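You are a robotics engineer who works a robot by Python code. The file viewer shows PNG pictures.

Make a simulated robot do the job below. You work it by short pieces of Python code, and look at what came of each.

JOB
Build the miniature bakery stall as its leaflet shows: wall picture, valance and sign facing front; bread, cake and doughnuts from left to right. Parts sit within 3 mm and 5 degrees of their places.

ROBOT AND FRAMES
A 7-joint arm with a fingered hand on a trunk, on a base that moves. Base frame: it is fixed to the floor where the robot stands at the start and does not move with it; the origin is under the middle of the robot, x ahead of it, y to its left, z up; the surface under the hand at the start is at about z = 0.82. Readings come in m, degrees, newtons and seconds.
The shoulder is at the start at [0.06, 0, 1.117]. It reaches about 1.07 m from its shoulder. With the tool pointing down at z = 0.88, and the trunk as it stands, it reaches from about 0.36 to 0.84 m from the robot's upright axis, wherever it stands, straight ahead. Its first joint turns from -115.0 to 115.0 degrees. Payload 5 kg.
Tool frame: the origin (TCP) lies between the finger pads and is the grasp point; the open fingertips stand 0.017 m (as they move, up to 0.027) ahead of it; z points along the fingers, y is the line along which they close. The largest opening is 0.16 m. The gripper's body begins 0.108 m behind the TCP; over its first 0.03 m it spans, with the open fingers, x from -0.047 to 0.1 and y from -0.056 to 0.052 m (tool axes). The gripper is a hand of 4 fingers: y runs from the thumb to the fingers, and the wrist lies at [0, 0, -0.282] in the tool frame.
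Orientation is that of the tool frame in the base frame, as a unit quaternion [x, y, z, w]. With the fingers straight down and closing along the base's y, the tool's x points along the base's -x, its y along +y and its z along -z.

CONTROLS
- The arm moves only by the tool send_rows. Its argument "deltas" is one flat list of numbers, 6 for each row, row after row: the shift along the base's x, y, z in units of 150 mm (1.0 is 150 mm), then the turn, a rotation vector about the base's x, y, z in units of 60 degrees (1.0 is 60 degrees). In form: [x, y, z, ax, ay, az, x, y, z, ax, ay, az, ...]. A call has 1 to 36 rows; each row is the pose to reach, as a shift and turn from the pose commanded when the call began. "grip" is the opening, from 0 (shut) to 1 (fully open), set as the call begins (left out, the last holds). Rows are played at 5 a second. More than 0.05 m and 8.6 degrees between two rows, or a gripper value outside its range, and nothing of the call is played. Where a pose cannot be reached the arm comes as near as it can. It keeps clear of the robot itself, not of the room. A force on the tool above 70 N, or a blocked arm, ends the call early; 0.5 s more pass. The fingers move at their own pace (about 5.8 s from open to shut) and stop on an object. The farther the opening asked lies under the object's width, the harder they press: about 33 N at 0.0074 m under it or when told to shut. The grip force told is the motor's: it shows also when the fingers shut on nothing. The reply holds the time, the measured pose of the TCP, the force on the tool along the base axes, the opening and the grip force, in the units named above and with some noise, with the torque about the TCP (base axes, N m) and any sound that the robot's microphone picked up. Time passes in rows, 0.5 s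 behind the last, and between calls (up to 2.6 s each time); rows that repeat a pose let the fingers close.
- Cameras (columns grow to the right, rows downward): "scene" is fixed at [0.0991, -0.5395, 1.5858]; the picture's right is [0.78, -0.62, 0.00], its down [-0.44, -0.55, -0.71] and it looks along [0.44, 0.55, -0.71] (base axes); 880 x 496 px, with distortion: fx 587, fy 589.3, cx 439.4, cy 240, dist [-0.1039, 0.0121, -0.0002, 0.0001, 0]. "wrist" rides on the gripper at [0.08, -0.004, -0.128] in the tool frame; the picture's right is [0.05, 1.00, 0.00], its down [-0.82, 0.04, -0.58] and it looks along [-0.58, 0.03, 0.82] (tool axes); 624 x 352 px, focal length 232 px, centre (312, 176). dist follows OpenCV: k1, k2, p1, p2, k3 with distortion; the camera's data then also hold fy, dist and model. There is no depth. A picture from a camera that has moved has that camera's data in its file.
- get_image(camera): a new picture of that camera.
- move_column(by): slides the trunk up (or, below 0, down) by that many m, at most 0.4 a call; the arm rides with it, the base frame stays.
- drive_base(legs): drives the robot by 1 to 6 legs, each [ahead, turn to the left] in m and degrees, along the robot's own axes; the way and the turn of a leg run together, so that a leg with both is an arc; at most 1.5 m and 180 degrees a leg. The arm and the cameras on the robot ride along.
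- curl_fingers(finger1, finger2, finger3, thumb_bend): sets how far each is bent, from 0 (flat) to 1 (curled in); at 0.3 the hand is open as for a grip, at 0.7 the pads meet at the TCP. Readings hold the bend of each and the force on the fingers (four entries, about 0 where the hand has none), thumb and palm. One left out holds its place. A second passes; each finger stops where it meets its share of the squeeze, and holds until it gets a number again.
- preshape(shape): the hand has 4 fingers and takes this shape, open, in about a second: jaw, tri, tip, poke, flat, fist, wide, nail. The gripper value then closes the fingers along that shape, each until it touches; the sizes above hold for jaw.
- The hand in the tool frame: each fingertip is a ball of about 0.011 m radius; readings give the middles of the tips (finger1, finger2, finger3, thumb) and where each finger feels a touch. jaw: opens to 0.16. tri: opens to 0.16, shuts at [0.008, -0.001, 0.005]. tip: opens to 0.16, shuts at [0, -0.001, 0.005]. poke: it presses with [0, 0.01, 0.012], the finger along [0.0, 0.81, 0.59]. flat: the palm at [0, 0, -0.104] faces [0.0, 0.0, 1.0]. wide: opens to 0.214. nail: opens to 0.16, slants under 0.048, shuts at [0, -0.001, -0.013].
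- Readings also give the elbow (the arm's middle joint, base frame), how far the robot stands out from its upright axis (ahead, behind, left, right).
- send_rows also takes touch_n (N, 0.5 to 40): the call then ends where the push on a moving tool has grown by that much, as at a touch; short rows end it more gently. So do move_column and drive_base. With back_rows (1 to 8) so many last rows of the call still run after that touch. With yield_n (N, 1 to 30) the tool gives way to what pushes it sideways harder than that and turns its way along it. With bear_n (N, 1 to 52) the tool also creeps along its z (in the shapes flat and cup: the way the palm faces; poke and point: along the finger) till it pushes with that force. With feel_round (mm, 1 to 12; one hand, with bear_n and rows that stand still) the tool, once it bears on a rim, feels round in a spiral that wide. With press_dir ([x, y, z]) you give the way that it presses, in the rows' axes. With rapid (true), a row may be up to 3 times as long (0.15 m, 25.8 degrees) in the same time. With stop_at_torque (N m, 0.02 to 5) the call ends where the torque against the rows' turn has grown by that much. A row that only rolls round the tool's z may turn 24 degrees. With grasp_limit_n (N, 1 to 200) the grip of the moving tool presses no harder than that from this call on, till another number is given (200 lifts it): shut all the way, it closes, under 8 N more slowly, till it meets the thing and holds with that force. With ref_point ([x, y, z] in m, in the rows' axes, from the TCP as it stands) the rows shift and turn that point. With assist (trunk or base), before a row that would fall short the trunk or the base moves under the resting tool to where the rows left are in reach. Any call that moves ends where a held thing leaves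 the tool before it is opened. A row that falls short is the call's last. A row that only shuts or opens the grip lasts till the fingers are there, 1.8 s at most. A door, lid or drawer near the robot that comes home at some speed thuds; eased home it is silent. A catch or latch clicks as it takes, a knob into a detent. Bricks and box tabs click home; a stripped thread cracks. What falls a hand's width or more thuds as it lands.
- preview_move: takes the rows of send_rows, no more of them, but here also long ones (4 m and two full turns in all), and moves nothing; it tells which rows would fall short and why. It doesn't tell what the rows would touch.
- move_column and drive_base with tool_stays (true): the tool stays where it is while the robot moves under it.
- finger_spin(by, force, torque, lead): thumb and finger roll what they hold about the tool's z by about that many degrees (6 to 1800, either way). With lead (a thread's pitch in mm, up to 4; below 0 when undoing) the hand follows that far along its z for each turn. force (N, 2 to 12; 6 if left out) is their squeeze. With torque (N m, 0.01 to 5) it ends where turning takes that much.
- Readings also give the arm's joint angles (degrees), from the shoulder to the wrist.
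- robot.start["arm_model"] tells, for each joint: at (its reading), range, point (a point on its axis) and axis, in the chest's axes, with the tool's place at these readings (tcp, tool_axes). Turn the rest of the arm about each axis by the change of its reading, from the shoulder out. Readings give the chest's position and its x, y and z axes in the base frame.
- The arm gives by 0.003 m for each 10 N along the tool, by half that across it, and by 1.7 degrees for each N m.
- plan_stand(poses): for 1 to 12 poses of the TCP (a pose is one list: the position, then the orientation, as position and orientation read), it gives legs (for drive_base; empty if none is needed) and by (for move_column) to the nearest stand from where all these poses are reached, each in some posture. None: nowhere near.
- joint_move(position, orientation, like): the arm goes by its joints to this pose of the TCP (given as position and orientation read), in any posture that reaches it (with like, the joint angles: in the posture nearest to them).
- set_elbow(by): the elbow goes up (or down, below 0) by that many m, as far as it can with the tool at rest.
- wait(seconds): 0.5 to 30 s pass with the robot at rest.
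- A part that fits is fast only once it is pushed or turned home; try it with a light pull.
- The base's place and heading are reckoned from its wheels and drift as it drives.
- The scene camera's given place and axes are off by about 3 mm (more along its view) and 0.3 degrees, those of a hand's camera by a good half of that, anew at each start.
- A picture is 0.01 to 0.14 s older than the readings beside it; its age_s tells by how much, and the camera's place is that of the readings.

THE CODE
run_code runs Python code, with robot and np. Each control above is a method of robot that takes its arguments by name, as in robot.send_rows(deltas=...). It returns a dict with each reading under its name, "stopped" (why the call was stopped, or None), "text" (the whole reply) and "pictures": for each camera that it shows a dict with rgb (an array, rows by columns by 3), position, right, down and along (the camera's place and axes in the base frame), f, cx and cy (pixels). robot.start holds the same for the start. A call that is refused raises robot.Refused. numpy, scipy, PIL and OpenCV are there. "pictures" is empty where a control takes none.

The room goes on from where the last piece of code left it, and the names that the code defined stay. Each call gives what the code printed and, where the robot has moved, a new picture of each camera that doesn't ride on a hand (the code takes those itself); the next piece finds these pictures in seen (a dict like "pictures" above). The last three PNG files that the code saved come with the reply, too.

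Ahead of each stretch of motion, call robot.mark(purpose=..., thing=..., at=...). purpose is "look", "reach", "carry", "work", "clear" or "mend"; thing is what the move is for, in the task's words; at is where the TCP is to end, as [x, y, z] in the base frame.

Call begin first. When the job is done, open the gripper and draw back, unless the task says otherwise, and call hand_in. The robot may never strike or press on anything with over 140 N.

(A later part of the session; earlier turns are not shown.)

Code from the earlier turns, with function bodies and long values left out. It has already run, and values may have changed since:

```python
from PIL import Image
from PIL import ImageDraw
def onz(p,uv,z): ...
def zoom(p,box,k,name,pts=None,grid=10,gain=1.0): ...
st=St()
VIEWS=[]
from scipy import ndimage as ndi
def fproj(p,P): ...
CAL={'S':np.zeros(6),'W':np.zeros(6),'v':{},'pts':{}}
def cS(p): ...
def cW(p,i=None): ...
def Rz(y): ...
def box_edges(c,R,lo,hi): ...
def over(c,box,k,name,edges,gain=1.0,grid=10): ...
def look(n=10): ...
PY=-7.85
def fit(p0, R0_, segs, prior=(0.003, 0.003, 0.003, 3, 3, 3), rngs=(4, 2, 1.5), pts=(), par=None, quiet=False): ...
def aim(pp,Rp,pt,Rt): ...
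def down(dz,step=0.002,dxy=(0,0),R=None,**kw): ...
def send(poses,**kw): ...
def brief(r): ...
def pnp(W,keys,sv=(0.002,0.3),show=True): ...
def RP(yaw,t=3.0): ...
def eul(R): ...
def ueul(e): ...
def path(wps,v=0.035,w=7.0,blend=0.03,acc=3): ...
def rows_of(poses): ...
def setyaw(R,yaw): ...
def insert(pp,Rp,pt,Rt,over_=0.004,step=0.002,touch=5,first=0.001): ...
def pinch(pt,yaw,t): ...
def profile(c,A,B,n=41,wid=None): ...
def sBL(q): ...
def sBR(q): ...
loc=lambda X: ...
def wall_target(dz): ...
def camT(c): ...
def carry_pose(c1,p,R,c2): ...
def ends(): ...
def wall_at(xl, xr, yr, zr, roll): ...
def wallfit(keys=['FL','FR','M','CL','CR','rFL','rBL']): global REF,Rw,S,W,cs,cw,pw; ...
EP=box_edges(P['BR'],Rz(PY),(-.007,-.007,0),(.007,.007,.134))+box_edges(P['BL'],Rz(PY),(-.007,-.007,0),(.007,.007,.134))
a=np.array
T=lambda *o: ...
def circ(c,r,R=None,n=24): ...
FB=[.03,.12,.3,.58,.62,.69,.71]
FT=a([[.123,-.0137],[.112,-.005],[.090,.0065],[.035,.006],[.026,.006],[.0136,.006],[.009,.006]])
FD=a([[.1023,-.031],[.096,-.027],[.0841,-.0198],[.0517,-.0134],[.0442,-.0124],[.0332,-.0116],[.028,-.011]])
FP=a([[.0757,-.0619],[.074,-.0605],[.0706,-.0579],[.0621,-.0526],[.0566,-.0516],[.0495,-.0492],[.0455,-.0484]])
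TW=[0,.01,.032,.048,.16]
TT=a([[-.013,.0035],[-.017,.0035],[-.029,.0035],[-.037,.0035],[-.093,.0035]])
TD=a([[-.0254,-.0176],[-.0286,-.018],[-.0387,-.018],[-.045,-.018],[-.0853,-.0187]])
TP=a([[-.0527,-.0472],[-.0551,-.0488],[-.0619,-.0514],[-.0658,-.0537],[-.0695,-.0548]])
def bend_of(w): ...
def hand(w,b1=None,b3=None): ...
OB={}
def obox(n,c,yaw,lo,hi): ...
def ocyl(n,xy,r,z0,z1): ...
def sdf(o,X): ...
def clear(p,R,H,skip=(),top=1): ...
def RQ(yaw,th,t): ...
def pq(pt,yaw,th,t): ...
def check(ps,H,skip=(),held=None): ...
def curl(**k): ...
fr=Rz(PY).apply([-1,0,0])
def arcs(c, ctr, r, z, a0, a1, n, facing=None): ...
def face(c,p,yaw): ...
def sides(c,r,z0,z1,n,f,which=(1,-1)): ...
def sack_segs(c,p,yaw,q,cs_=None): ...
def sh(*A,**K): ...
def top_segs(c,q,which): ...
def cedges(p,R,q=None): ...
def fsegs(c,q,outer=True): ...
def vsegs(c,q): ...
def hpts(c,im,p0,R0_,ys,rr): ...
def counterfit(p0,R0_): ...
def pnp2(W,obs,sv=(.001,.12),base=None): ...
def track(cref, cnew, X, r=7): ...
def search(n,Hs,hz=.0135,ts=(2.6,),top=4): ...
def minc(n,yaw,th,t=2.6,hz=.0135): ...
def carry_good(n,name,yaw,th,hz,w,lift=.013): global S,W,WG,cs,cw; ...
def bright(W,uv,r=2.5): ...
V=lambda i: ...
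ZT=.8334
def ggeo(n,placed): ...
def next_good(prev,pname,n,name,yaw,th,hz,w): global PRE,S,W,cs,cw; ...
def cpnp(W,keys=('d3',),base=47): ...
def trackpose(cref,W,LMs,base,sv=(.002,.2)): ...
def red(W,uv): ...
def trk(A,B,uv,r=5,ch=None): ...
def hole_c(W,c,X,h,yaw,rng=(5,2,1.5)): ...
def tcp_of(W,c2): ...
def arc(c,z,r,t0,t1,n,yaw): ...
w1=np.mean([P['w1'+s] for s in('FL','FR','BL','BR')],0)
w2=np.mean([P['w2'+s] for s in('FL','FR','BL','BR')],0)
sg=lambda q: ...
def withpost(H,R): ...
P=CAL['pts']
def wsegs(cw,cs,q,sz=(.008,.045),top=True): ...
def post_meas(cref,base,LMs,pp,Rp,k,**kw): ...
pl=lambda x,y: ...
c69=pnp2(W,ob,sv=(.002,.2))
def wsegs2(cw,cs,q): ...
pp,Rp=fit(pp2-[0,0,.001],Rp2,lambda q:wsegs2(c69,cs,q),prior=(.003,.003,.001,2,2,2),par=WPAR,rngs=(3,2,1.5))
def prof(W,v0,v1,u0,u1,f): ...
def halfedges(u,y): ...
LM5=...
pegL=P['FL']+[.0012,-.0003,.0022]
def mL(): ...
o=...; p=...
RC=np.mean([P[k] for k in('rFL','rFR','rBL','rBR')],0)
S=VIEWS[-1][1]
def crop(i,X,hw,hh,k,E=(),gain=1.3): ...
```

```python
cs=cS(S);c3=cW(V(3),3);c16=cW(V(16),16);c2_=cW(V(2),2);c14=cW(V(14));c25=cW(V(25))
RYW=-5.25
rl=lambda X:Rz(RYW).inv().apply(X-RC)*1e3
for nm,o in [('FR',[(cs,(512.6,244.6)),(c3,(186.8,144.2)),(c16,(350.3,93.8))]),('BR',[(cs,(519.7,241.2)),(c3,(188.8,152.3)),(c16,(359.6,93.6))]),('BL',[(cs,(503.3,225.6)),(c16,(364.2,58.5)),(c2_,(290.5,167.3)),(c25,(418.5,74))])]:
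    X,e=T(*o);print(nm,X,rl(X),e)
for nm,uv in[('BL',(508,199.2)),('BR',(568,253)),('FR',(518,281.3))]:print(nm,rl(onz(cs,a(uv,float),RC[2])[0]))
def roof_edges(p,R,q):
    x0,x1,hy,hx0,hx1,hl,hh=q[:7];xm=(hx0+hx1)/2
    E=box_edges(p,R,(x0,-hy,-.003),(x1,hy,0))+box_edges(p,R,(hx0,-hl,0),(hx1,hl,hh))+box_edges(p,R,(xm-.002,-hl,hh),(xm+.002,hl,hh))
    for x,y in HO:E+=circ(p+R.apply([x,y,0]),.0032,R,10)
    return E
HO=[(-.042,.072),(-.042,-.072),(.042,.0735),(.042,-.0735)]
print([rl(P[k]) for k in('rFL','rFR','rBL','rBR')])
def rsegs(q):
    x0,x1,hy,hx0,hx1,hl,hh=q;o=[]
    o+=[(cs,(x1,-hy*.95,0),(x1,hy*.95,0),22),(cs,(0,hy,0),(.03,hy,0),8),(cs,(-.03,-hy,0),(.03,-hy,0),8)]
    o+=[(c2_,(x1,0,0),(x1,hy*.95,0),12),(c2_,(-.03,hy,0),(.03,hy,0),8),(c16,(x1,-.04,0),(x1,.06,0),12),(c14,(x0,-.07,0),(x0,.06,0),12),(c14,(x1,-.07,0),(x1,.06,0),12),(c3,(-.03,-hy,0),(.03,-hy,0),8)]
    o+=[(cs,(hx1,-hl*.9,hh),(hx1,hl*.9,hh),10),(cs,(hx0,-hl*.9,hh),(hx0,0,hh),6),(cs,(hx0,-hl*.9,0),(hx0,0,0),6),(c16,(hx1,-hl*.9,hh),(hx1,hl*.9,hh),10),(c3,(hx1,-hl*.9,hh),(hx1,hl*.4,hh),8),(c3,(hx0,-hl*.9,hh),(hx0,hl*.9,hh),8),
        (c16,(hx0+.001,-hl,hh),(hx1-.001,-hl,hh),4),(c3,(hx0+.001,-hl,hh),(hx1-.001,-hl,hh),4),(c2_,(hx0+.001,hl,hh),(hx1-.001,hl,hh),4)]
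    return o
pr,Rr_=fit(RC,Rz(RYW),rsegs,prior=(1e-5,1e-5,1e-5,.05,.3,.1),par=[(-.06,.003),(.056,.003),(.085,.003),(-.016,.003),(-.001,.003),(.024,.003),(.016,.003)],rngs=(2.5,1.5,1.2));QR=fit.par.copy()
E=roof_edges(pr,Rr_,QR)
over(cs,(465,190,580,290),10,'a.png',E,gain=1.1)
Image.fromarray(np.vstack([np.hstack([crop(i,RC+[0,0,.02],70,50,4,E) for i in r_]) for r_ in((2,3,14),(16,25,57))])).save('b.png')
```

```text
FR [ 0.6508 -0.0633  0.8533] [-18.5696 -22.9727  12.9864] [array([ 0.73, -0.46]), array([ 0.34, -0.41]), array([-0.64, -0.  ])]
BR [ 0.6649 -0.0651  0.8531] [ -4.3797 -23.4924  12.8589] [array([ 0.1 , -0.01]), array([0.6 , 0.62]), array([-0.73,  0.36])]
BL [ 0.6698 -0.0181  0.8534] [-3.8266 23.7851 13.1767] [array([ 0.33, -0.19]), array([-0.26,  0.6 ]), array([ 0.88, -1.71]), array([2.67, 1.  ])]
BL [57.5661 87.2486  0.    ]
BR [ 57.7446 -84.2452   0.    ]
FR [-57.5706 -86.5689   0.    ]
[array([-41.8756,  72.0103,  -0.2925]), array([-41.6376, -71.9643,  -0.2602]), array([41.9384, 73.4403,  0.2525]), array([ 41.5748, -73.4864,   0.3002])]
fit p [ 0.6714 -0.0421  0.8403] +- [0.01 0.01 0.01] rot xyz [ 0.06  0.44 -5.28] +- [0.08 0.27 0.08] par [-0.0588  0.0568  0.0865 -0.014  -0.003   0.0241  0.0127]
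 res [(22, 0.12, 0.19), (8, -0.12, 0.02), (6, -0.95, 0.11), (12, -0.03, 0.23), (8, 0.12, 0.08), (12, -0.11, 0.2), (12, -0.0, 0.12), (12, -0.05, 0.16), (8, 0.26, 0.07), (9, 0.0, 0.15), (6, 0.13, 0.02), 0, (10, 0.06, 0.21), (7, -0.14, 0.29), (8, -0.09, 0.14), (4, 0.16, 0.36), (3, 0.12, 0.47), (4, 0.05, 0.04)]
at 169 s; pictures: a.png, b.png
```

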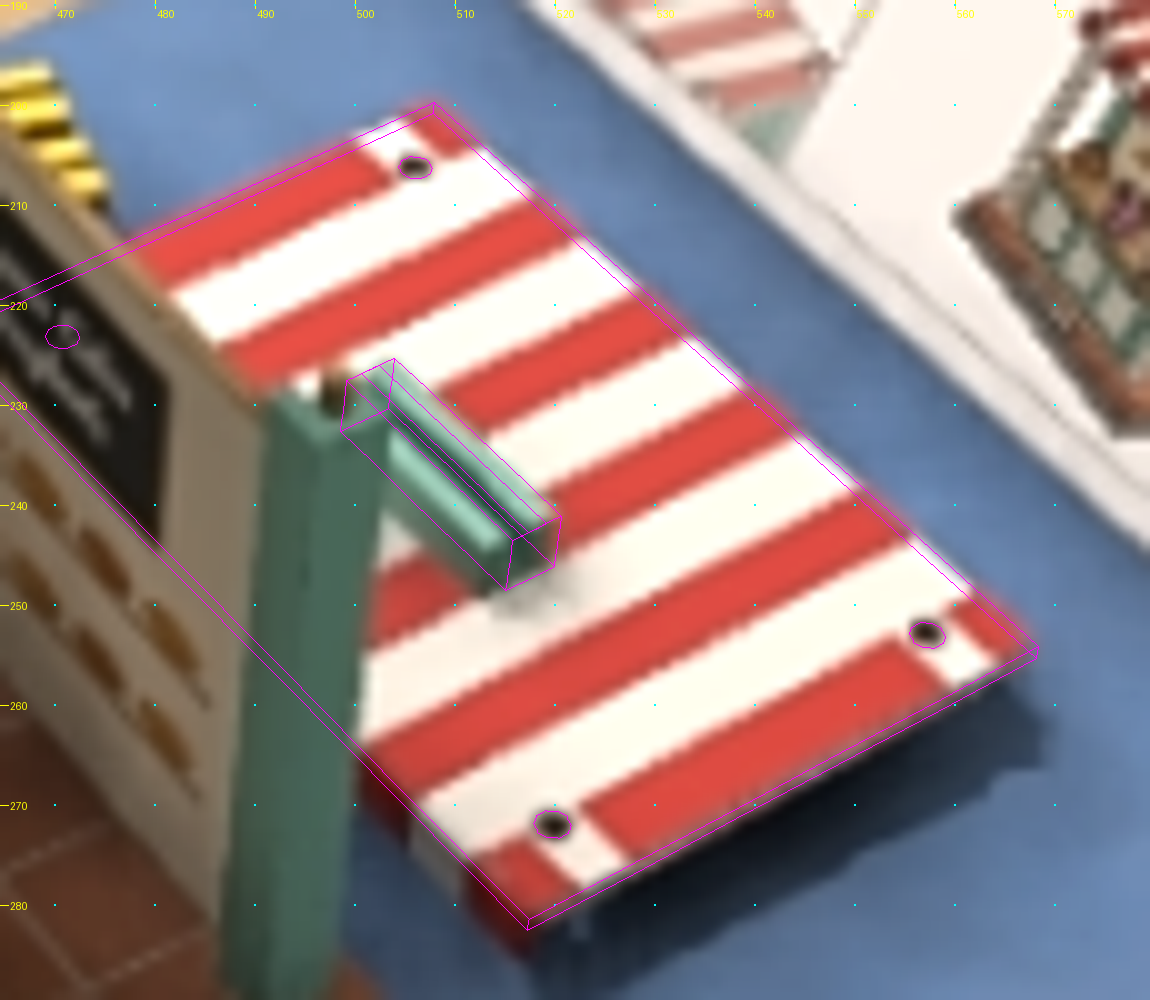

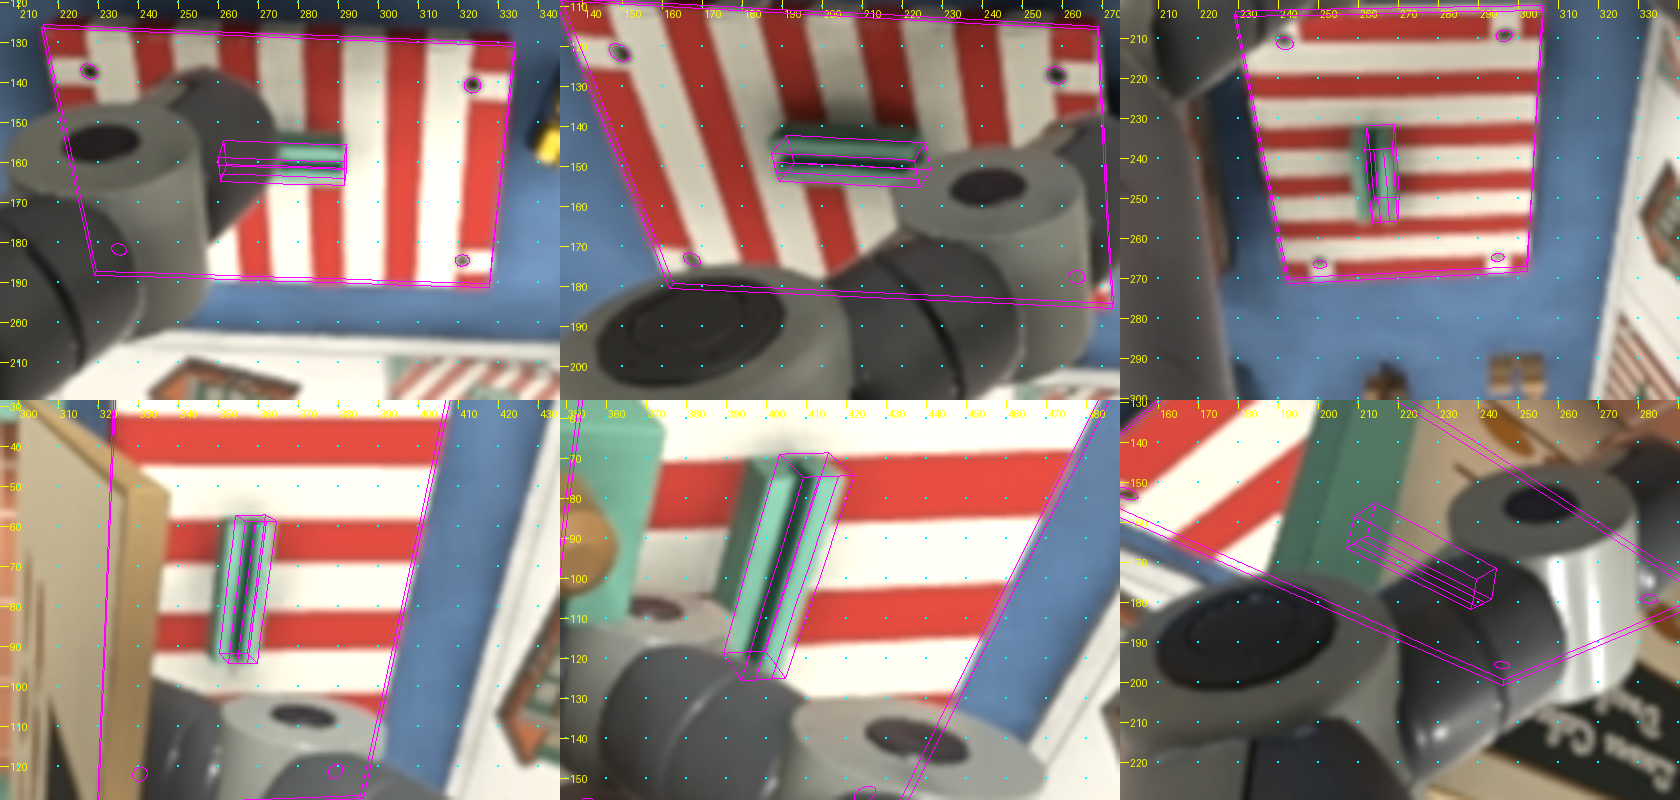

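```python
for i in(41,42,43,44,46,47,51,56,57,58,59,60):
    r=V(i)['read'];print(i,np.round(V(i)['cmd'][0],4),r['finger forces'],r['force'],r.get('touch'),r['fingertips'][1],r['fingertips'][3])
print(FB,FP,FD,FT,TW,TP,TD,TT)
print(robot.start.keys())
ims=[]
for i in(0,1,2,3,12,13,16,30):
    W,S=VIEWS[i];c=cS(S);u=np.round(fproj(c,W['cmd'][0])[0]).astype(int);ims.append(zoom(S,(u[0]-33,u[1]-40,u[0]+33,u[1]+26),6,None,gain=1.8,grid=0))
Image.fromarray(np.vstack([np.hstack(ims[:4]),np.hstack(ims[4:])])).save('a.png')
```

```text
41 [ 0.4476 -0.2796  0.8502] [0.0, 12.5, 0.0, 0.0, 12.1, 0.0] [-0.5, -0.2, 0.5] [None, [-0.0006, 0.0115, 0.0044], None, [0.0013, -0.0132, 0.0031]] [-0.0011, 0.0203, 0.006] [-0.0002, -0.0234, 0.0034]
42 [0.5027 0.0117 0.9246] [0.1, 12.4, 0.0, 0.1, 12.3, 0.0] [-0.3, 0.2, 0.0] [None, [0.0007, 0.0118, 0.0049], None, [0.0012, -0.0127, 0.0046]] [-0.0011, 0.0203, 0.006] [-0.0002, -0.0234, 0.0034]
43 [0.5028 0.0118 0.9129] [0.0, 14.9, 0.0, 0.0, 13.0, 0.1] [0.5, 0.2, 2.1] [None, [0.001, 0.0129, 0.007], None, [0.001, -0.0131, 0.004]] [0.0, 0.0199, 0.0047] [-0.0002, -0.0234, 0.0034]
44 [0.5028 0.0118 0.9129] [0.0, 0.0, 0.0, 0.0, 0.0, 0.0] [0.1, 0.1, -0.7] None [-0.0001, 0.0292, 0.006] [-0.0001, -0.0299, 0.0043]
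46 [ 0.4551 -0.1998  0.852 ] [0.0, 13.5, 0.0, 0.0, 14.3, 0.0] [1.7, -0.3, 0.1] [None, [0.0004, 0.0114, 0.0058], None, [0.0012, -0.0131, 0.0054]] [-0.0001, 0.0189, 0.0063] [0.0004, -0.0225, 0.0037]
47 [ 0.4978 -0.0278  0.9257] [0.0, 14.1, 0.0, 0.1, 14.0, 0.0] [0.5, -0.6, -0.5] [None, [-0.0005, 0.0112, 0.0069], None, [0.0011, -0.0134, 0.0035]] [-0.0001, 0.0189, 0.0063] [0.0004, -0.0225, 0.0037]
51 [ 0.4961 -0.0282  0.9126] [0.1, 16.1, 0.0, 0.1, 15.0, 0.0] [0.0, -0.3, 1.1] [None, [-0.0003, 0.012, 0.0075], None, [0.001, -0.013, 0.0047]] [-0.0001, 0.0189, 0.0063] [0.0004, -0.0225, 0.0037]
56 [ 0.4516 -0.2388  0.8525] [0.1, 13.4, 0.0, 0.1, 13.3, 0.0] [0.1, -0.1, 0.2] [None, [0.0006, 0.0103, 0.0056], None, [-0.0007, -0.0108, 0.0036]] [0.0005, 0.018, 0.0059] [0.0004, -0.0213, 0.0044]
57 [ 0.4926 -0.0673  0.9333] [0.0, 13.3, 0.1, 0.1, 13.3, 0.0] [0.4, 0.4, -0.2] [None, [0.0014, 0.0112, 0.0049], None, [-0.0012, -0.0108, 0.0041]] [0.0005, 0.018, 0.0059] [0.0004, -0.0213, 0.0044]
58 [ 0.4928 -0.0676  0.9199] [0.0, 13.4, 0.0, 0.1, 13.3, 0.0] [0.3, 0.1, 0.2] [None, [0.0015, 0.0112, 0.0052], None, [-0.0008, -0.0116, 0.0046]] [0.0005, 0.018, 0.0059] [0.0004, -0.0213, 0.0044]
59 [ 0.493  -0.0673  0.9156] [0.0, 13.5, 0.0, 0.1, 14.7, 0.0] [-0.8, -0.1, 0.8] [None, [0.0014, 0.0108, 0.005], None, [-0.0002, -0.0127, 0.0058]] [0.0005, 0.018, 0.0059] [0.0004, -0.0196, 0.0045]
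60 [ 0.4924 -0.0672  0.9154] [0.1, 13.6, 0.0, 0.0, 14.7, 0.0] [0.3, 0.1, 1.3] [None, [0.0006, 0.0113, 0.0054], None, [0.0004, -0.0122, 0.005]] [0.0005, 0.018, 0.0059] [0.0004, -0.0196, 0.0045]
[0.03, 0.12, 0.3, 0.58, 0.62, 0.69, 0.71] [[ 0.0757 -0.0619]
 [ 0.074  -0.0605]
 [ 0.0706 -0.0579]
 [ 0.0621 -0.0526]
 [ 0.0566 -0.0516]
 [ 0.0495 -0.0492]
 [ 0.0455 -0.0484]] [[ 0.1023 -0.031 ]
 [ 0.096  -0.027 ]
 [ 0.0841 -0.0198]
 [ 0.0517 -0.0134]
 [ 0.0442 -0.0124]
 [ 0.0332 -0.0116]
 [ 0.028  -0.011 ]] [[ 0.123  -0.0137]
 [ 0.112  -0.005 ]
 [ 0.09    0.0065]
 [ 0.035   0.006 ]
 [ 0.026   0.006 ]
 [ 0.0136  0.006 ]
 [ 0.009   0.006 ]] [0, 0.01, 0.032, 0.048, 0.16] [[-0.0527 -0.0472]
 [-0.0551 -0.0488]
 [-0.0619 -0.0514]
 [-0.0658 -0.0537]
 [-0.0695 -0.0548]] [[-0.0254 -0.0176]
 [-0.0286 -0.018 ]
 [-0.0387 -0.018 ]
 [-0.045  -0.018 ]
 [-0.0853 -0.0187]] [[-0.013   0.0035]
 [-0.017   0.0035]
 [-0.029   0.0035]
 [-0.037   0.0035]
 [-0.093   0.0035]]
dict_keys(['stopped', 'text', 't', 'position', 'orientation', 'force', 'wrist_torque', 'gripper_width', 'finger_force', 'shape', 'bend', 'finger forces', 'fingertips', 'joint angles', 'elbow', 'trunk travel left (down, up)', 'robot x, y, heading', 'stands out', 'chest position', 'chest axes', 'pictures', 'arm_model'])
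at 169 s; pictures: a.png
```

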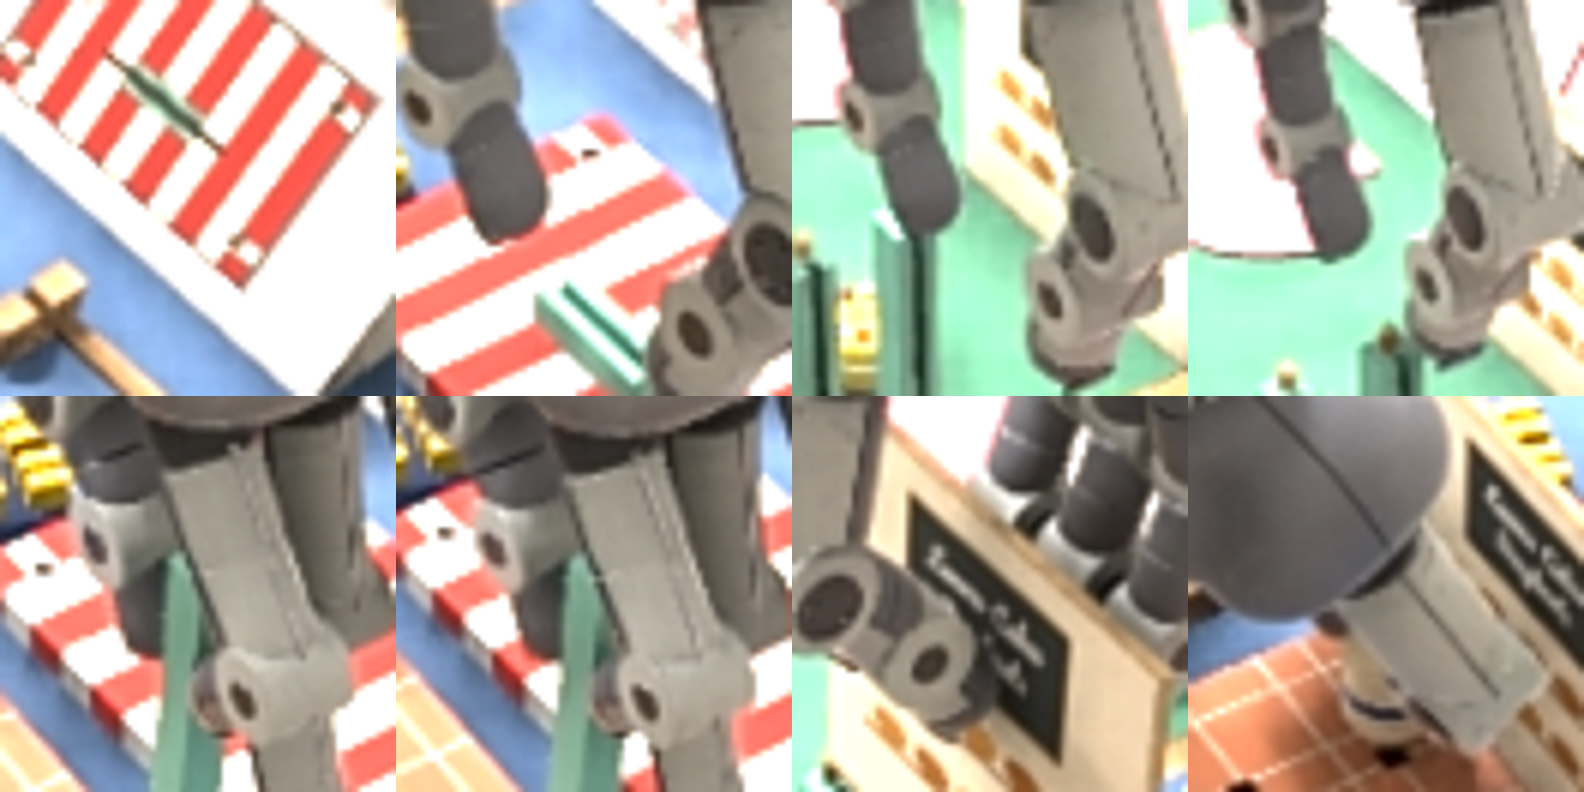

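```python
print(OB['leaflet'],OB['roof'],OB['holder'],OB['plate'])
cs=cS(VIEWS[-1][1]);c2_=cW(V(2),2);c1_=cW(V(1),1);c14=pnp(V(14),('rFL','rBL','rBR','rFR'));c16=cW(V(16),16)
# photometric plane fit between the scene and wrist views
Y=lambda c:ndi.gaussian_filter(np.minimum(c['f32'],235)@a([.299,.587,.114],np.float32),1.0)
def plane_pts(d,tl,yw,G):return np.r_[RC[:2],.822]+Rz(yw).apply(np.c_[d+G[:,1]*np.sin(np.radians(tl)),G[:,0],G[:,1]*np.cos(np.radians(tl))])
G=np.stack(np.meshgrid(np.arange(-.22,.12,.001),np.arange(-.02,.16,.001)),-1);sh=G.shape[:2];G=G.reshape(-1,2)
ims=[]
for c in(cs,c2_,c1_,cW(V(57),57),cW(V(67))):
    uv=fproj(c,plane_pts(.104,30,-5.28,G));im=np.stack([ndi.map_coordinates(c['f32'][...,k],[uv[:,1],uv[:,0]],order=1) for k in range(3)],-1).reshape(*sh,3)[::-1,::-1];ims.append(im)
ims.append((ims[0]+ims[1])/2)
im=Image.fromarray(np.vstack([np.hstack(ims[i:i+2]) for i in(0,2,4)]).astype(np.uint8));im=im.resize((im.width*2,im.height*2),Image.BICUBIC);im.save('a.png')
```

```text
('b', array([0.7885, 0.0976, 0.823 ]), Rotation.from_matrix(array([[ 0.8623,  0.0924,  0.4979],
                            [-0.08  ,  0.9957, -0.0462],
                            [-0.5   , -0.    ,  0.866 ]])), array([ 0.  , -0.42,  0.  ]), array([0.02, 0.5 , 0.3 ])) ('b', array([ 0.671 , -0.042 ,  0.8406]), Rotation.from_matrix(array([[ 0.9959,  0.0906,  0.    ],
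                            [-0.0906,  0.9959, -0.    ],
                            [-0.    ,  0.    ,  1.    ]])), array([-0.062, -0.088, -0.02 ]), array([0.055, 0.088, 0.   ])) ('b', array([ 0.5299, -0.2653,  0.8312]), Rotation.from_matrix(array([[ 0.9962,  0.0872,  0.    ],
                            [-0.0872,  0.9962, -0.    ],
                            [-0.    ,  0.    ,  1.    ]])), array([-0.015, -0.055, -0.01 ]), array([0.015, 0.055, 0.   ])) ('b', array([ 0.5703, -0.0357,  0.8427]), Rotation.from_matrix(array([[ 0.9906,  0.1366,  0.    ],
                            [-0.1366,  0.9906, -0.    ],
                            [-0.    ,  0.    ,  1.    ]])), array([-0.101, -0.088, -0.02 ]), array([0.017, 0.088, 0.   ]))
pnp tcp [0.7376 0.1946 0.9737] vs cmd [-0.02 -7.23 -6.28] [-0.32  0.22 -0.08] res [3.76 0.94 0.07 0.15]
at 169 s; pictures: a.png
```

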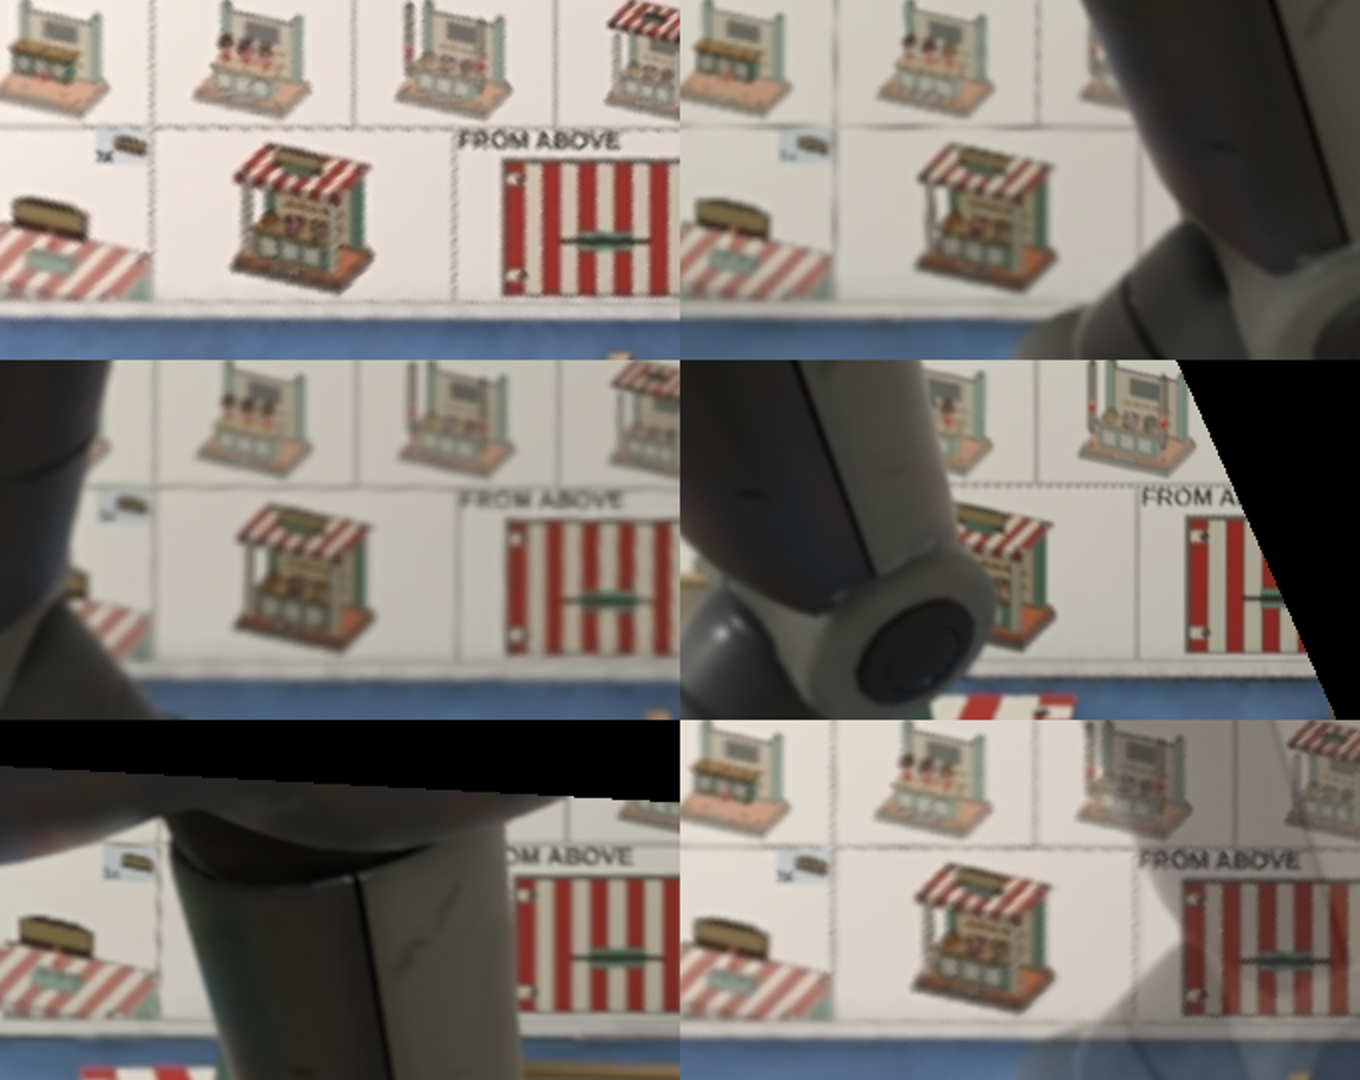

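```python
G=np.stack(np.meshgrid(np.arange(-.075,.01,.001),np.arange(.008,.095,.001)),-1).reshape(-1,2)
def samp(c,X,I):
    uv=fproj(c,X);v=ndi.map_coordinates(I,[uv[:,1],uv[:,0]],order=1);return (v-v.mean())/v.std()
Is=Y(cs)
for c in(c1_,c2_):
    I=Y(c);ds=np.arange(.095,.113,.0005);sc=[(samp(cs,plane_pts(d,30,-5.28,G),Is)*samp(c,plane_pts(d,30,-5.28,G),I)).mean() for d in ds];print(ds[np.argmax(sc)],max(sc))
BK=RC+Rz(-5.28).apply([-.0112,0,0]);print(BK)
for dz in(.004,-.004):
  for t in(0,4,8):
    R=RP(-95.28,t);print(dz,t,[clear(BK+[0,0,dz],R,hand(.022,b,b),skip=('roof',),top=3) for b in(.03,.2)])
```

```text
0.1005 0.99144053
0.101 0.9904116
[ 0.6603 -0.0411  0.8403]
0.004 0 [[(-0.6, 'leaflet', 'f32'), (4.3, 'table', 'f22'), (11.1, 'wall', 'th0')], [(4.3, 'table', 'f22'), (10.5, 'leaflet', 'f32'), (11.1, 'wall', 'th0')]]
0.004 4 [[(3.1, 'table', 'th2'), (4.8, 'leaflet', 'f32'), (7.8, 'wall', 'th0')], [(3.1, 'table', 'th2'), (7.8, 'wall', 'th0'), (14.3, 'leaflet', 'f32')]]
0.004 8 [[(1.5, 'table', 'th2'), (4.7, 'wall', 'th0'), (10.6, 'leaflet', 'f32')], [(1.5, 'table', 'th2'), (4.7, 'wall', 'th0'), (15.8, 'BL', 'palm')]]
-0.004 0 [[(-4.6, 'leaflet', 'f32'), (-3.7, 'table', 'f22'), (11.1, 'wall', 'th0')], [(-3.7, 'table', 'f22'), (6.5, 'leaflet', 'f32'), (11.1, 'wall', 'th0')]]
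-0.004 4 [[(-4.9, 'table', 'th2'), (0.8, 'leaflet', 'f32'), (7.8, 'wall', 'th0')], [(-4.9, 'table', 'th2'), (7.8, 'wall', 'th0'), (10.3, 'leaflet', 'f32')]]
-0.004 8 [[(-6.5, 'table', 'th2'), (4.7, 'wall', 'th0'), (6.6, 'leaflet', 'f32')], [(-6.5, 'table', 'th2'), (4.7, 'wall', 'th0'), (13.6, 'plate', 'th1')]]
at 169 s; pictures: none, as the robot has not moved
```

```python
o=OB['leaflet'];OB['leaflet']=('b',o[1]+fr*.003,*o[2:])
for i in range(5,14):r=V(i)['read'];print(i,r['t'],r['finger forces'],r['force'],r['fingertips'][1],r['fingertips'][3])
for i in(7,8,9,10):print(i,trk(V(7),V(i),a([312,187]),12),trk(V(7),V(i),a([290,150]),6),trk(V(7),V(i),a([366,158]),8),trk(V(7),V(i),a([260,156]),8))
Image.fromarray(np.hstack([zoom(V(i),(285,85,340,205),5,None,gain=1.6) for i in(5,6,7,8,9,10)])).save('a.png')
for i in range(16,25):r=V(i)['read'];print(i,r['t'],r['finger forces'],r['force'],r['fingertips'])
```

```text
5 12.9 [0.0, 18.2, 0.0, 0.0, 18.4, 0.0] [0.2, -0.1, -0.1] [-0.0009, 0.0136, 0.0064] [0.0003, -0.0169, 0.0029]
6 13.9 [0.1, 18.3, 0.1, 0.0, 18.4, 0.0] [-0.5, 0.1, 0.0] [-0.0009, 0.0136, 0.0064] [0.0003, -0.0169, 0.0029]
7 16.4 [0.0, 18.7, 0.0, 0.0, 19.0, 0.1] [-0.3, 0.3, 1.4] [-0.0009, 0.0136, 0.0064] [0.0003, -0.0169, 0.0029]
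8 17.5 [0.0, 19.8, 0.0, 0.0, 20.8, 0.1] [0.4, -0.3, 9.2] [-0.0009, 0.0136, 0.0064] [0.0003, -0.0169, 0.0029]
9 18.8 [0.0, 19.1, 0.1, 0.0, 19.4, 0.0] [-0.3, -0.4, -0.2] [-0.0009, 0.0136, 0.0064] [0.0003, -0.0169, 0.0029]
10 20.1 [0.0, 22.7, 0.0, 0.1, 23.9, 0.1] [-0.5, -1.2, 15.5] [-0.0005, 0.0141, 0.0052] [0.0003, -0.0169, 0.0029]
11 23.6 [0.1, 0.0, 0.0, 0.0, 0.0, 0.0] [-0.5, -0.3, 0.4] [0.0004, 0.0281, 0.006] [0.0, -0.03, 0.0039]
12 31.8 [0.0, 17.3, 0.0, 0.0, 17.6, 0.0] [0.1, 0.2, 1.0] [0.0011, 0.014, 0.0052] [-0.0001, -0.0166, 0.003]
13 34.3 [0.0, 18.0, 0.0, 0.0, 18.1, 0.0] [-0.7, 0.1, 2.1] [0.0011, 0.014, 0.0052] [-0.0001, -0.0166, 0.003]
7 (array([ 0., -0.]), 0.0) (array([-0., -0.]), 0.0) (array([-0.,  0.]), 0.0) (array([ 0., -0.]), 0.0)
8 (array([0.11, 1.08]), 0.12) (array([0.03, 0.11]), 0.1) (array([ 0.16, -0.07]), 0.06) (array([0.08, 0.08]), 0.03)
9 (array([0.1 , 0.23]), 0.11) (array([ 0.04, -0.02]), 0.13) (array([0.03, 0.  ]), 0.04) (array([0.02, 0.05]), 0.02)
10 (array([-0.24,  2.41]), 0.19) (array([-0.33,  0.02]), 0.1) (array([ 0.11, -0.03]), 0.05) (array([-0.14,  0.04]), 0.03)
16 48.8 [6.0, 3.7, 6.1, 0.0, 15.5, 0.1] [-0.3, -0.2, -0.2] [[0.0288, 0.0096, 0.0064], [0.0002, 0.0089, 0.0061], [-0.0302, 0.0089, 0.006], [-0.0003, -0.0129, 0.0025]]
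17 49.9 [6.0, 3.7, 6.0, 0.0, 15.9, 0.0] [0.7, -0.7, 1.6] [[0.0288, 0.0096, 0.0064], [0.0002, 0.0089, 0.0061], [-0.0302, 0.0089, 0.006], [-0.0003, -0.0129, 0.0025]]
18 51.0 [6.2, 3.8, 6.0, 0.0, 16.0, 0.1] [0.5, -0.6, 0.0] [[0.0288, 0.0096, 0.0064], [0.0002, 0.0089, 0.0061], [-0.0302, 0.0089, 0.006], [-0.0003, -0.0129, 0.0025]]
19 51.5 [6.1, 3.7, 6.0, 0.1, 15.9, 0.0] [0.1, 0.4, -0.3] [[0.0288, 0.0096, 0.0064], [0.0002, 0.0089, 0.0061], [-0.0302, 0.0089, 0.006], [-0.0003, -0.0129, 0.0025]]
20 52.2 [6.3, 3.5, 6.5, 0.0, 16.3, 0.0] [0.2, -0.8, -0.5] [[0.0288, 0.0096, 0.0064], [0.0002, 0.0089, 0.0061], [-0.0305, 0.008, 0.0066], [-0.0003, -0.0129, 0.0025]]
21 52.2 [6.3, 3.5, 6.5, 0.0, 16.3, 0.0] [0.2, -0.8, -0.5] [[0.0288, 0.0096, 0.0064], [0.0002, 0.0089, 0.0061], [-0.0305, 0.008, 0.0066], [-0.0003, -0.0129, 0.0025]]
22 54.8 [7.0, 3.2, 6.5, 0.1, 16.6, 0.0] [-0.3, -1.0, -0.4] [[0.0297, 0.0079, 0.0055], [-0.0004, 0.0087, 0.0065], [-0.0304, 0.0099, 0.0062], [-0.0003, -0.0129, 0.0025]]
23 56.3 [6.9, 3.6, 6.4, 0.1, 17.0, 0.1] [-0.5, 0.3, -0.6] [[0.0297, 0.0079, 0.0055], [-0.0002, 0.0097, 0.0062], [-0.0304, 0.0099, 0.0062], [-0.0003, -0.0129, 0.0025]]
24 58.6 [6.7, 3.8, 6.4, 0.1, 16.9, 0.0] [0.4, -1.0, -0.4] [[0.0297, 0.0079, 0.0055], [-0.0002, 0.0097, 0.0062], [-0.0304, 0.0099, 0.0062], [-0.0003, -0.0129, 0.0025]]
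at 169 s; pictures: a.png
```

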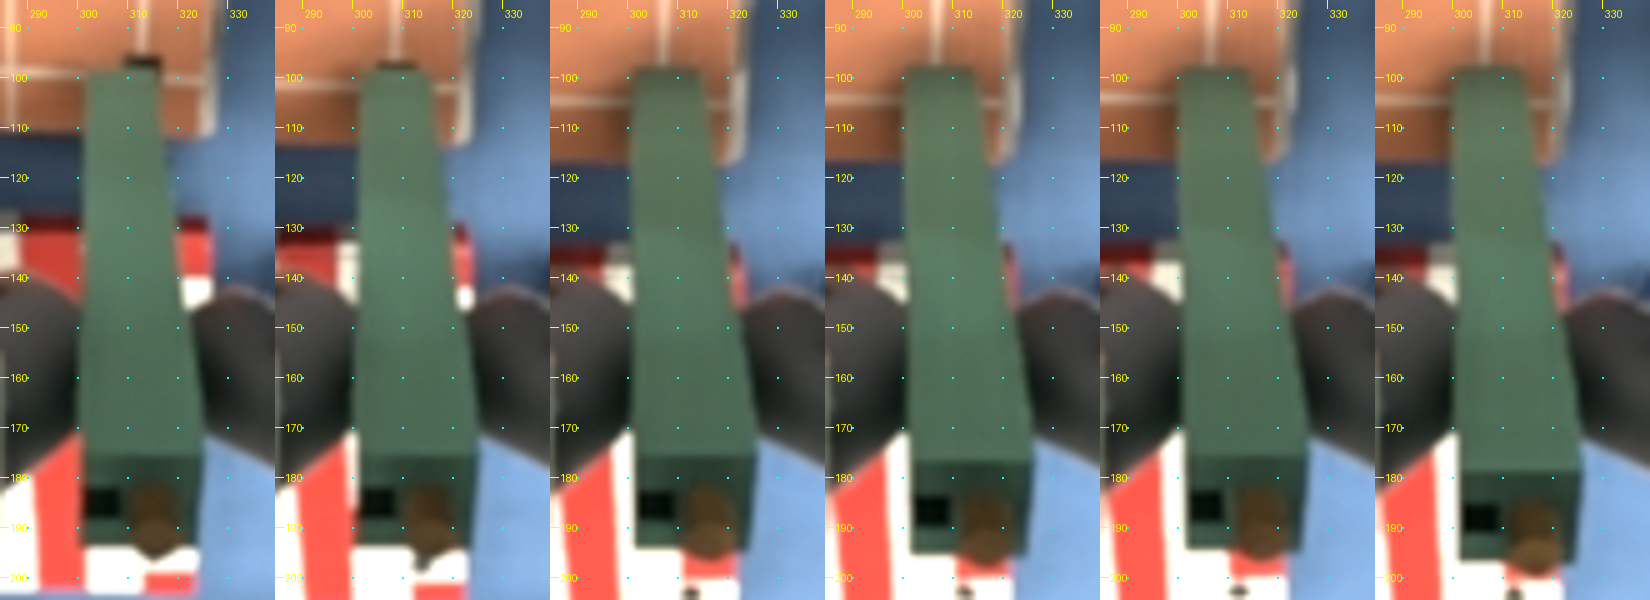

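```python
for i in range(31,40):r=V(i)['read'];print(i,r['t'],r['shape'],r['bend'],r['gripper_width'],r['finger forces'],r['fingertips'])
obox('block',BK,-5.28,(-.0076,-.024,0),(.0076,.024,.013))
gR=RP(-95.28,1.0);gp=BK+[0,0,.0185]
gp[:2]-=gR.apply([0,-.001,.005])[:2]
w0=(a([.53,.025,1.035]),RP(-25,3.5))
ps1=path([(st.p+[0,0,.06],st.R,.03),w0],v=.03);check(ps1,hand(.035,.03,.03))
ps=path([(st.p+[0,0,.06],st.R,.03),w0,(gp+[.004,0,.17],gR,.05),(gp+[0,0,.02],gR)],v=.03);check(ps,hand(.035))
print(clear(gp,gR,hand(.03),skip=('roof',),top=4))
```

```text
31 84.0 fingers [0.36, 0.64, 0.36, 0.66] 0.09 [0.1, 5.6, 0.0, 0.0, 5.7, 0.0] [[0.0296, 0.0783, 0.0059], [-0.0007, 0.0211, 0.0064], [-0.0304, 0.0779, 0.0052], [0.0003, -0.0223, 0.0044]]
32 89.4 jaw [0.34, 0.34, 0.34, 0.34] 0.1445 [0.1, 0.1, 0.0, 0.0, 0.0, 0.0] [[0.0286, 0.0836, 0.0072], [-0.0003, 0.083, 0.0056], [-0.0305, 0.0821, 0.0073], [0.0006, -0.085, 0.0057]]
33 90.9 jaw [0.49, 0.4, 0.49, 0.45] 0.0992 [0.0, 9.7, 0.0, 0.0, 11.8, 0.1] [[0.0298, 0.0523, 0.0075], [-0.0002, 0.0713, 0.0047], [-0.0301, 0.0516, 0.0077], [-0.0002, -0.0679, 0.0047]]
34 94.4 jaw [0.45, 0.42, 0.45, 0.42] 0.1085 [0.0, 3.4, 0.0, 0.1, 3.3, 0.1] [[0.03, 0.0604, 0.007], [0.0003, 0.0666, 0.0066], [-0.0303, 0.0611, 0.007], [0.0003, -0.0748, 0.003]]
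35 95.2 fingers [0.45, 0.38, 0.45, 0.43] 0.1156 [0.0, 12.9, 0.0, 0.0, 12.7, 0.0] [[0.03, 0.0604, 0.007], [-0.0001, 0.0743, 0.0062], [-0.0303, 0.0611, 0.007], [-0.0004, -0.0658, 0.0037]]
36 95.2 fingers [0.45, 0.38, 0.45, 0.43] 0.1156 [0.0, 12.9, 0.0, 0.0, 12.7, 0.0] [[0.03, 0.0604, 0.007], [-0.0001, 0.0743, 0.0062], [-0.0303, 0.0611, 0.007], [-0.0004, -0.0658, 0.0037]]
37 96.1 fingers [0.45, 0.38, 0.45, 0.43] 0.1151 [0.0, 12.8, 0.0, 0.0, 12.7, 0.0] [[0.03, 0.0604, 0.007], [-0.0001, 0.0743, 0.0062], [-0.0303, 0.0611, 0.007], [-0.0004, -0.0649, 0.004]]
38 98.4 fingers [0.45, 0.38, 0.45, 0.43] 0.1149 [0.0, 12.5, 0.0, 0.0, 12.9, 0.1] [[0.03, 0.0604, 0.007], [0.0005, 0.0761, 0.0049], [-0.0303, 0.0611, 0.007], [-0.0004, -0.0649, 0.004]]
39 105.9 tip [0.01, 0.61, 0.02, 0.61] 0.0367 [0.0, 0.1, 0.0, 0.1, 0.0, 0.0] [[0.0295, 0.125, -0.0147], [0.0001, 0.0282, 0.0066], [-0.0305, 0.125, -0.015], [0.0, -0.0312, 0.0039]]
rows 7 least clearance (10.7, 'FL', 'th2', 0) reach True
rows 22 least clearance (7.3, 'wall', 'th0', 21) reach True
[(6.4, 'block', 'th2'), (8.7, 'wall', 'th0'), (18.8, 'table', 'th2'), (28.9, 'BL', 'palm')]
at 169 s; pictures: scene
```

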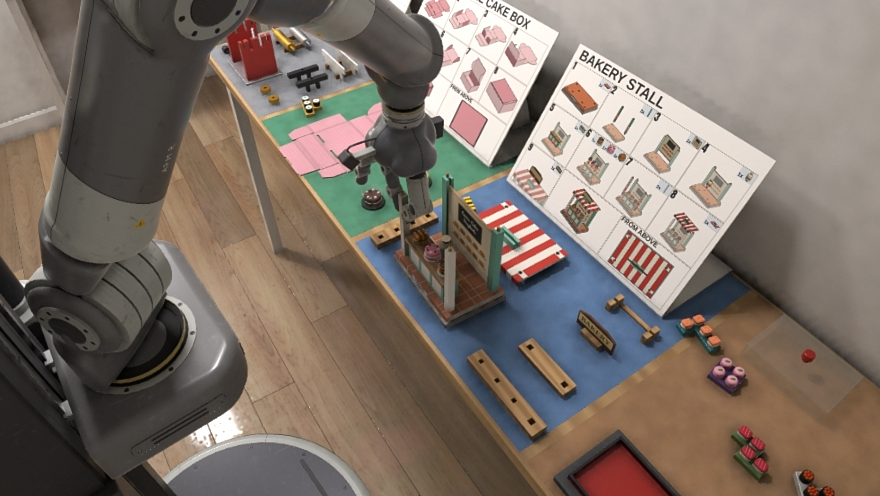

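```python
hv=np.r_[gp[0]+.001,gp[1],.945]
ps=path([(st.p+[0,0,.065],st.R,.03),((.56,.015,1.035),RP(-45,3),.04),(np.r_[hv[0]+.003,hv[1],1.025],gR,.04),(hv,gR)],v=.03,w=7.5)
c_,ok=check(ps,hand(.03,.02,.02));assert ok and c_>5
robot.mark(purpose='clear',thing='second white front post',at=list(st.p+[0,0,.05]))
r=send([(st.p,st.R)],grip=.03/.16);assert max(r['finger forces'])<2
Wr,Sr=look()
robot.mark(purpose='reach',thing='roof',at=list(gp))
r=send(ps)
r=curl(finger1=r['bend'][1],finger3=r['bend'][1])
W,S=look();cw=cW(W);cs=cS(S)
QR[3:7]=[-.0188,-.0036,.024,.013];QR[:3]=[-.058,.0575,.086]
ER=roof_edges(pr,Rr_,QR)
EW=box_edges(P['FL'],Rz(PY),(-.006,-.006,0),(.006,.006,.134))+box_edges(P['FR'],Rz(PY),(-.006,-.006,0),(.006,.006,.134))
over(cw,(0,0,624,352),2,'a.png',ER+EW+EP,gain=1.1,grid=50)
over(cW(Wr),(0,0,624,352),2,'b.png',EW+EP,gain=1.3,grid=50)
im=over(cs,(380,130,580,330),5,None,EW+EP,gain=1.2);d=ImageDraw.Draw(im);H=hand(.03);X=st.p+st.R.apply(H[0])
for x,r_,n in zip(X,H[1],H[2]):
    if n[:2]=='th':
        u=(fproj(cs,x)[0]-[380,130]+.5)*5;k=r_*587/np.dot(x-cs['position'],cs['along'])*5;d.ellipse([u[0]-k,u[1]-k,u[0]+k,u[1]+k],outline='yellow')
im.save('c.png')
```

```text
rows 19 least clearance (8.1, 'FL', 'th2', 0) reach True
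t 170.2 stop None cmd [0.4977 0.0473 0.9512] pos [0.4967, 0.0486, 0.9504] zyx [-7.9 -0.4  4.5] F [0.6, 0.4, 0.5] T [0.01, 0.0, 0.02] w 0.0299 [0.0, 0.1, 0.0, 0.0, 0.0, 0.1]
   > mean force: [-0.13, -0.15, 0.81]
view 72 rep-cmd [0.7 0.6 0.2]
t 174.6 stop None cmd [ 0.6622 -0.0412  0.945 ] pos [0.6637, -0.0404, 0.9453] zyx [-95.1  -1.1  -0.1] F [-0.5, 0.3, 0.3] T [0.03, 0.03, -0.02] w 0.0299 [0.1, 0.1, 0.0, 0.0, 0.1, 0.1]
t 175.8 stop None cmd [ 0.6622 -0.0412  0.945 ] pos [0.6637, -0.0404, 0.9458] zyx [-95.1  -1.1  -0.1] F [-1.1, -0.5, -0.1] T [0.01, -0.01, 0.01] w 0.1063 [0.0, 0.0, 0.1, 0.0, 0.0, 0.0]
   > mean force: [-0.29, 0.29, 0.13]
[0.3, 0.63, 0.29, 0.62] [[0.0295, 0.09, 0.0059], [-0.0011, 0.0246, 0.0062], [-0.0301, 0.0908, 0.0079], [0.0001, -0.0292, 0.0038]]
view 73 rep-cmd [ 2.6  1.9 -1. ]
at 176 s; pictures: scene, a.png, b.png, c.png
```

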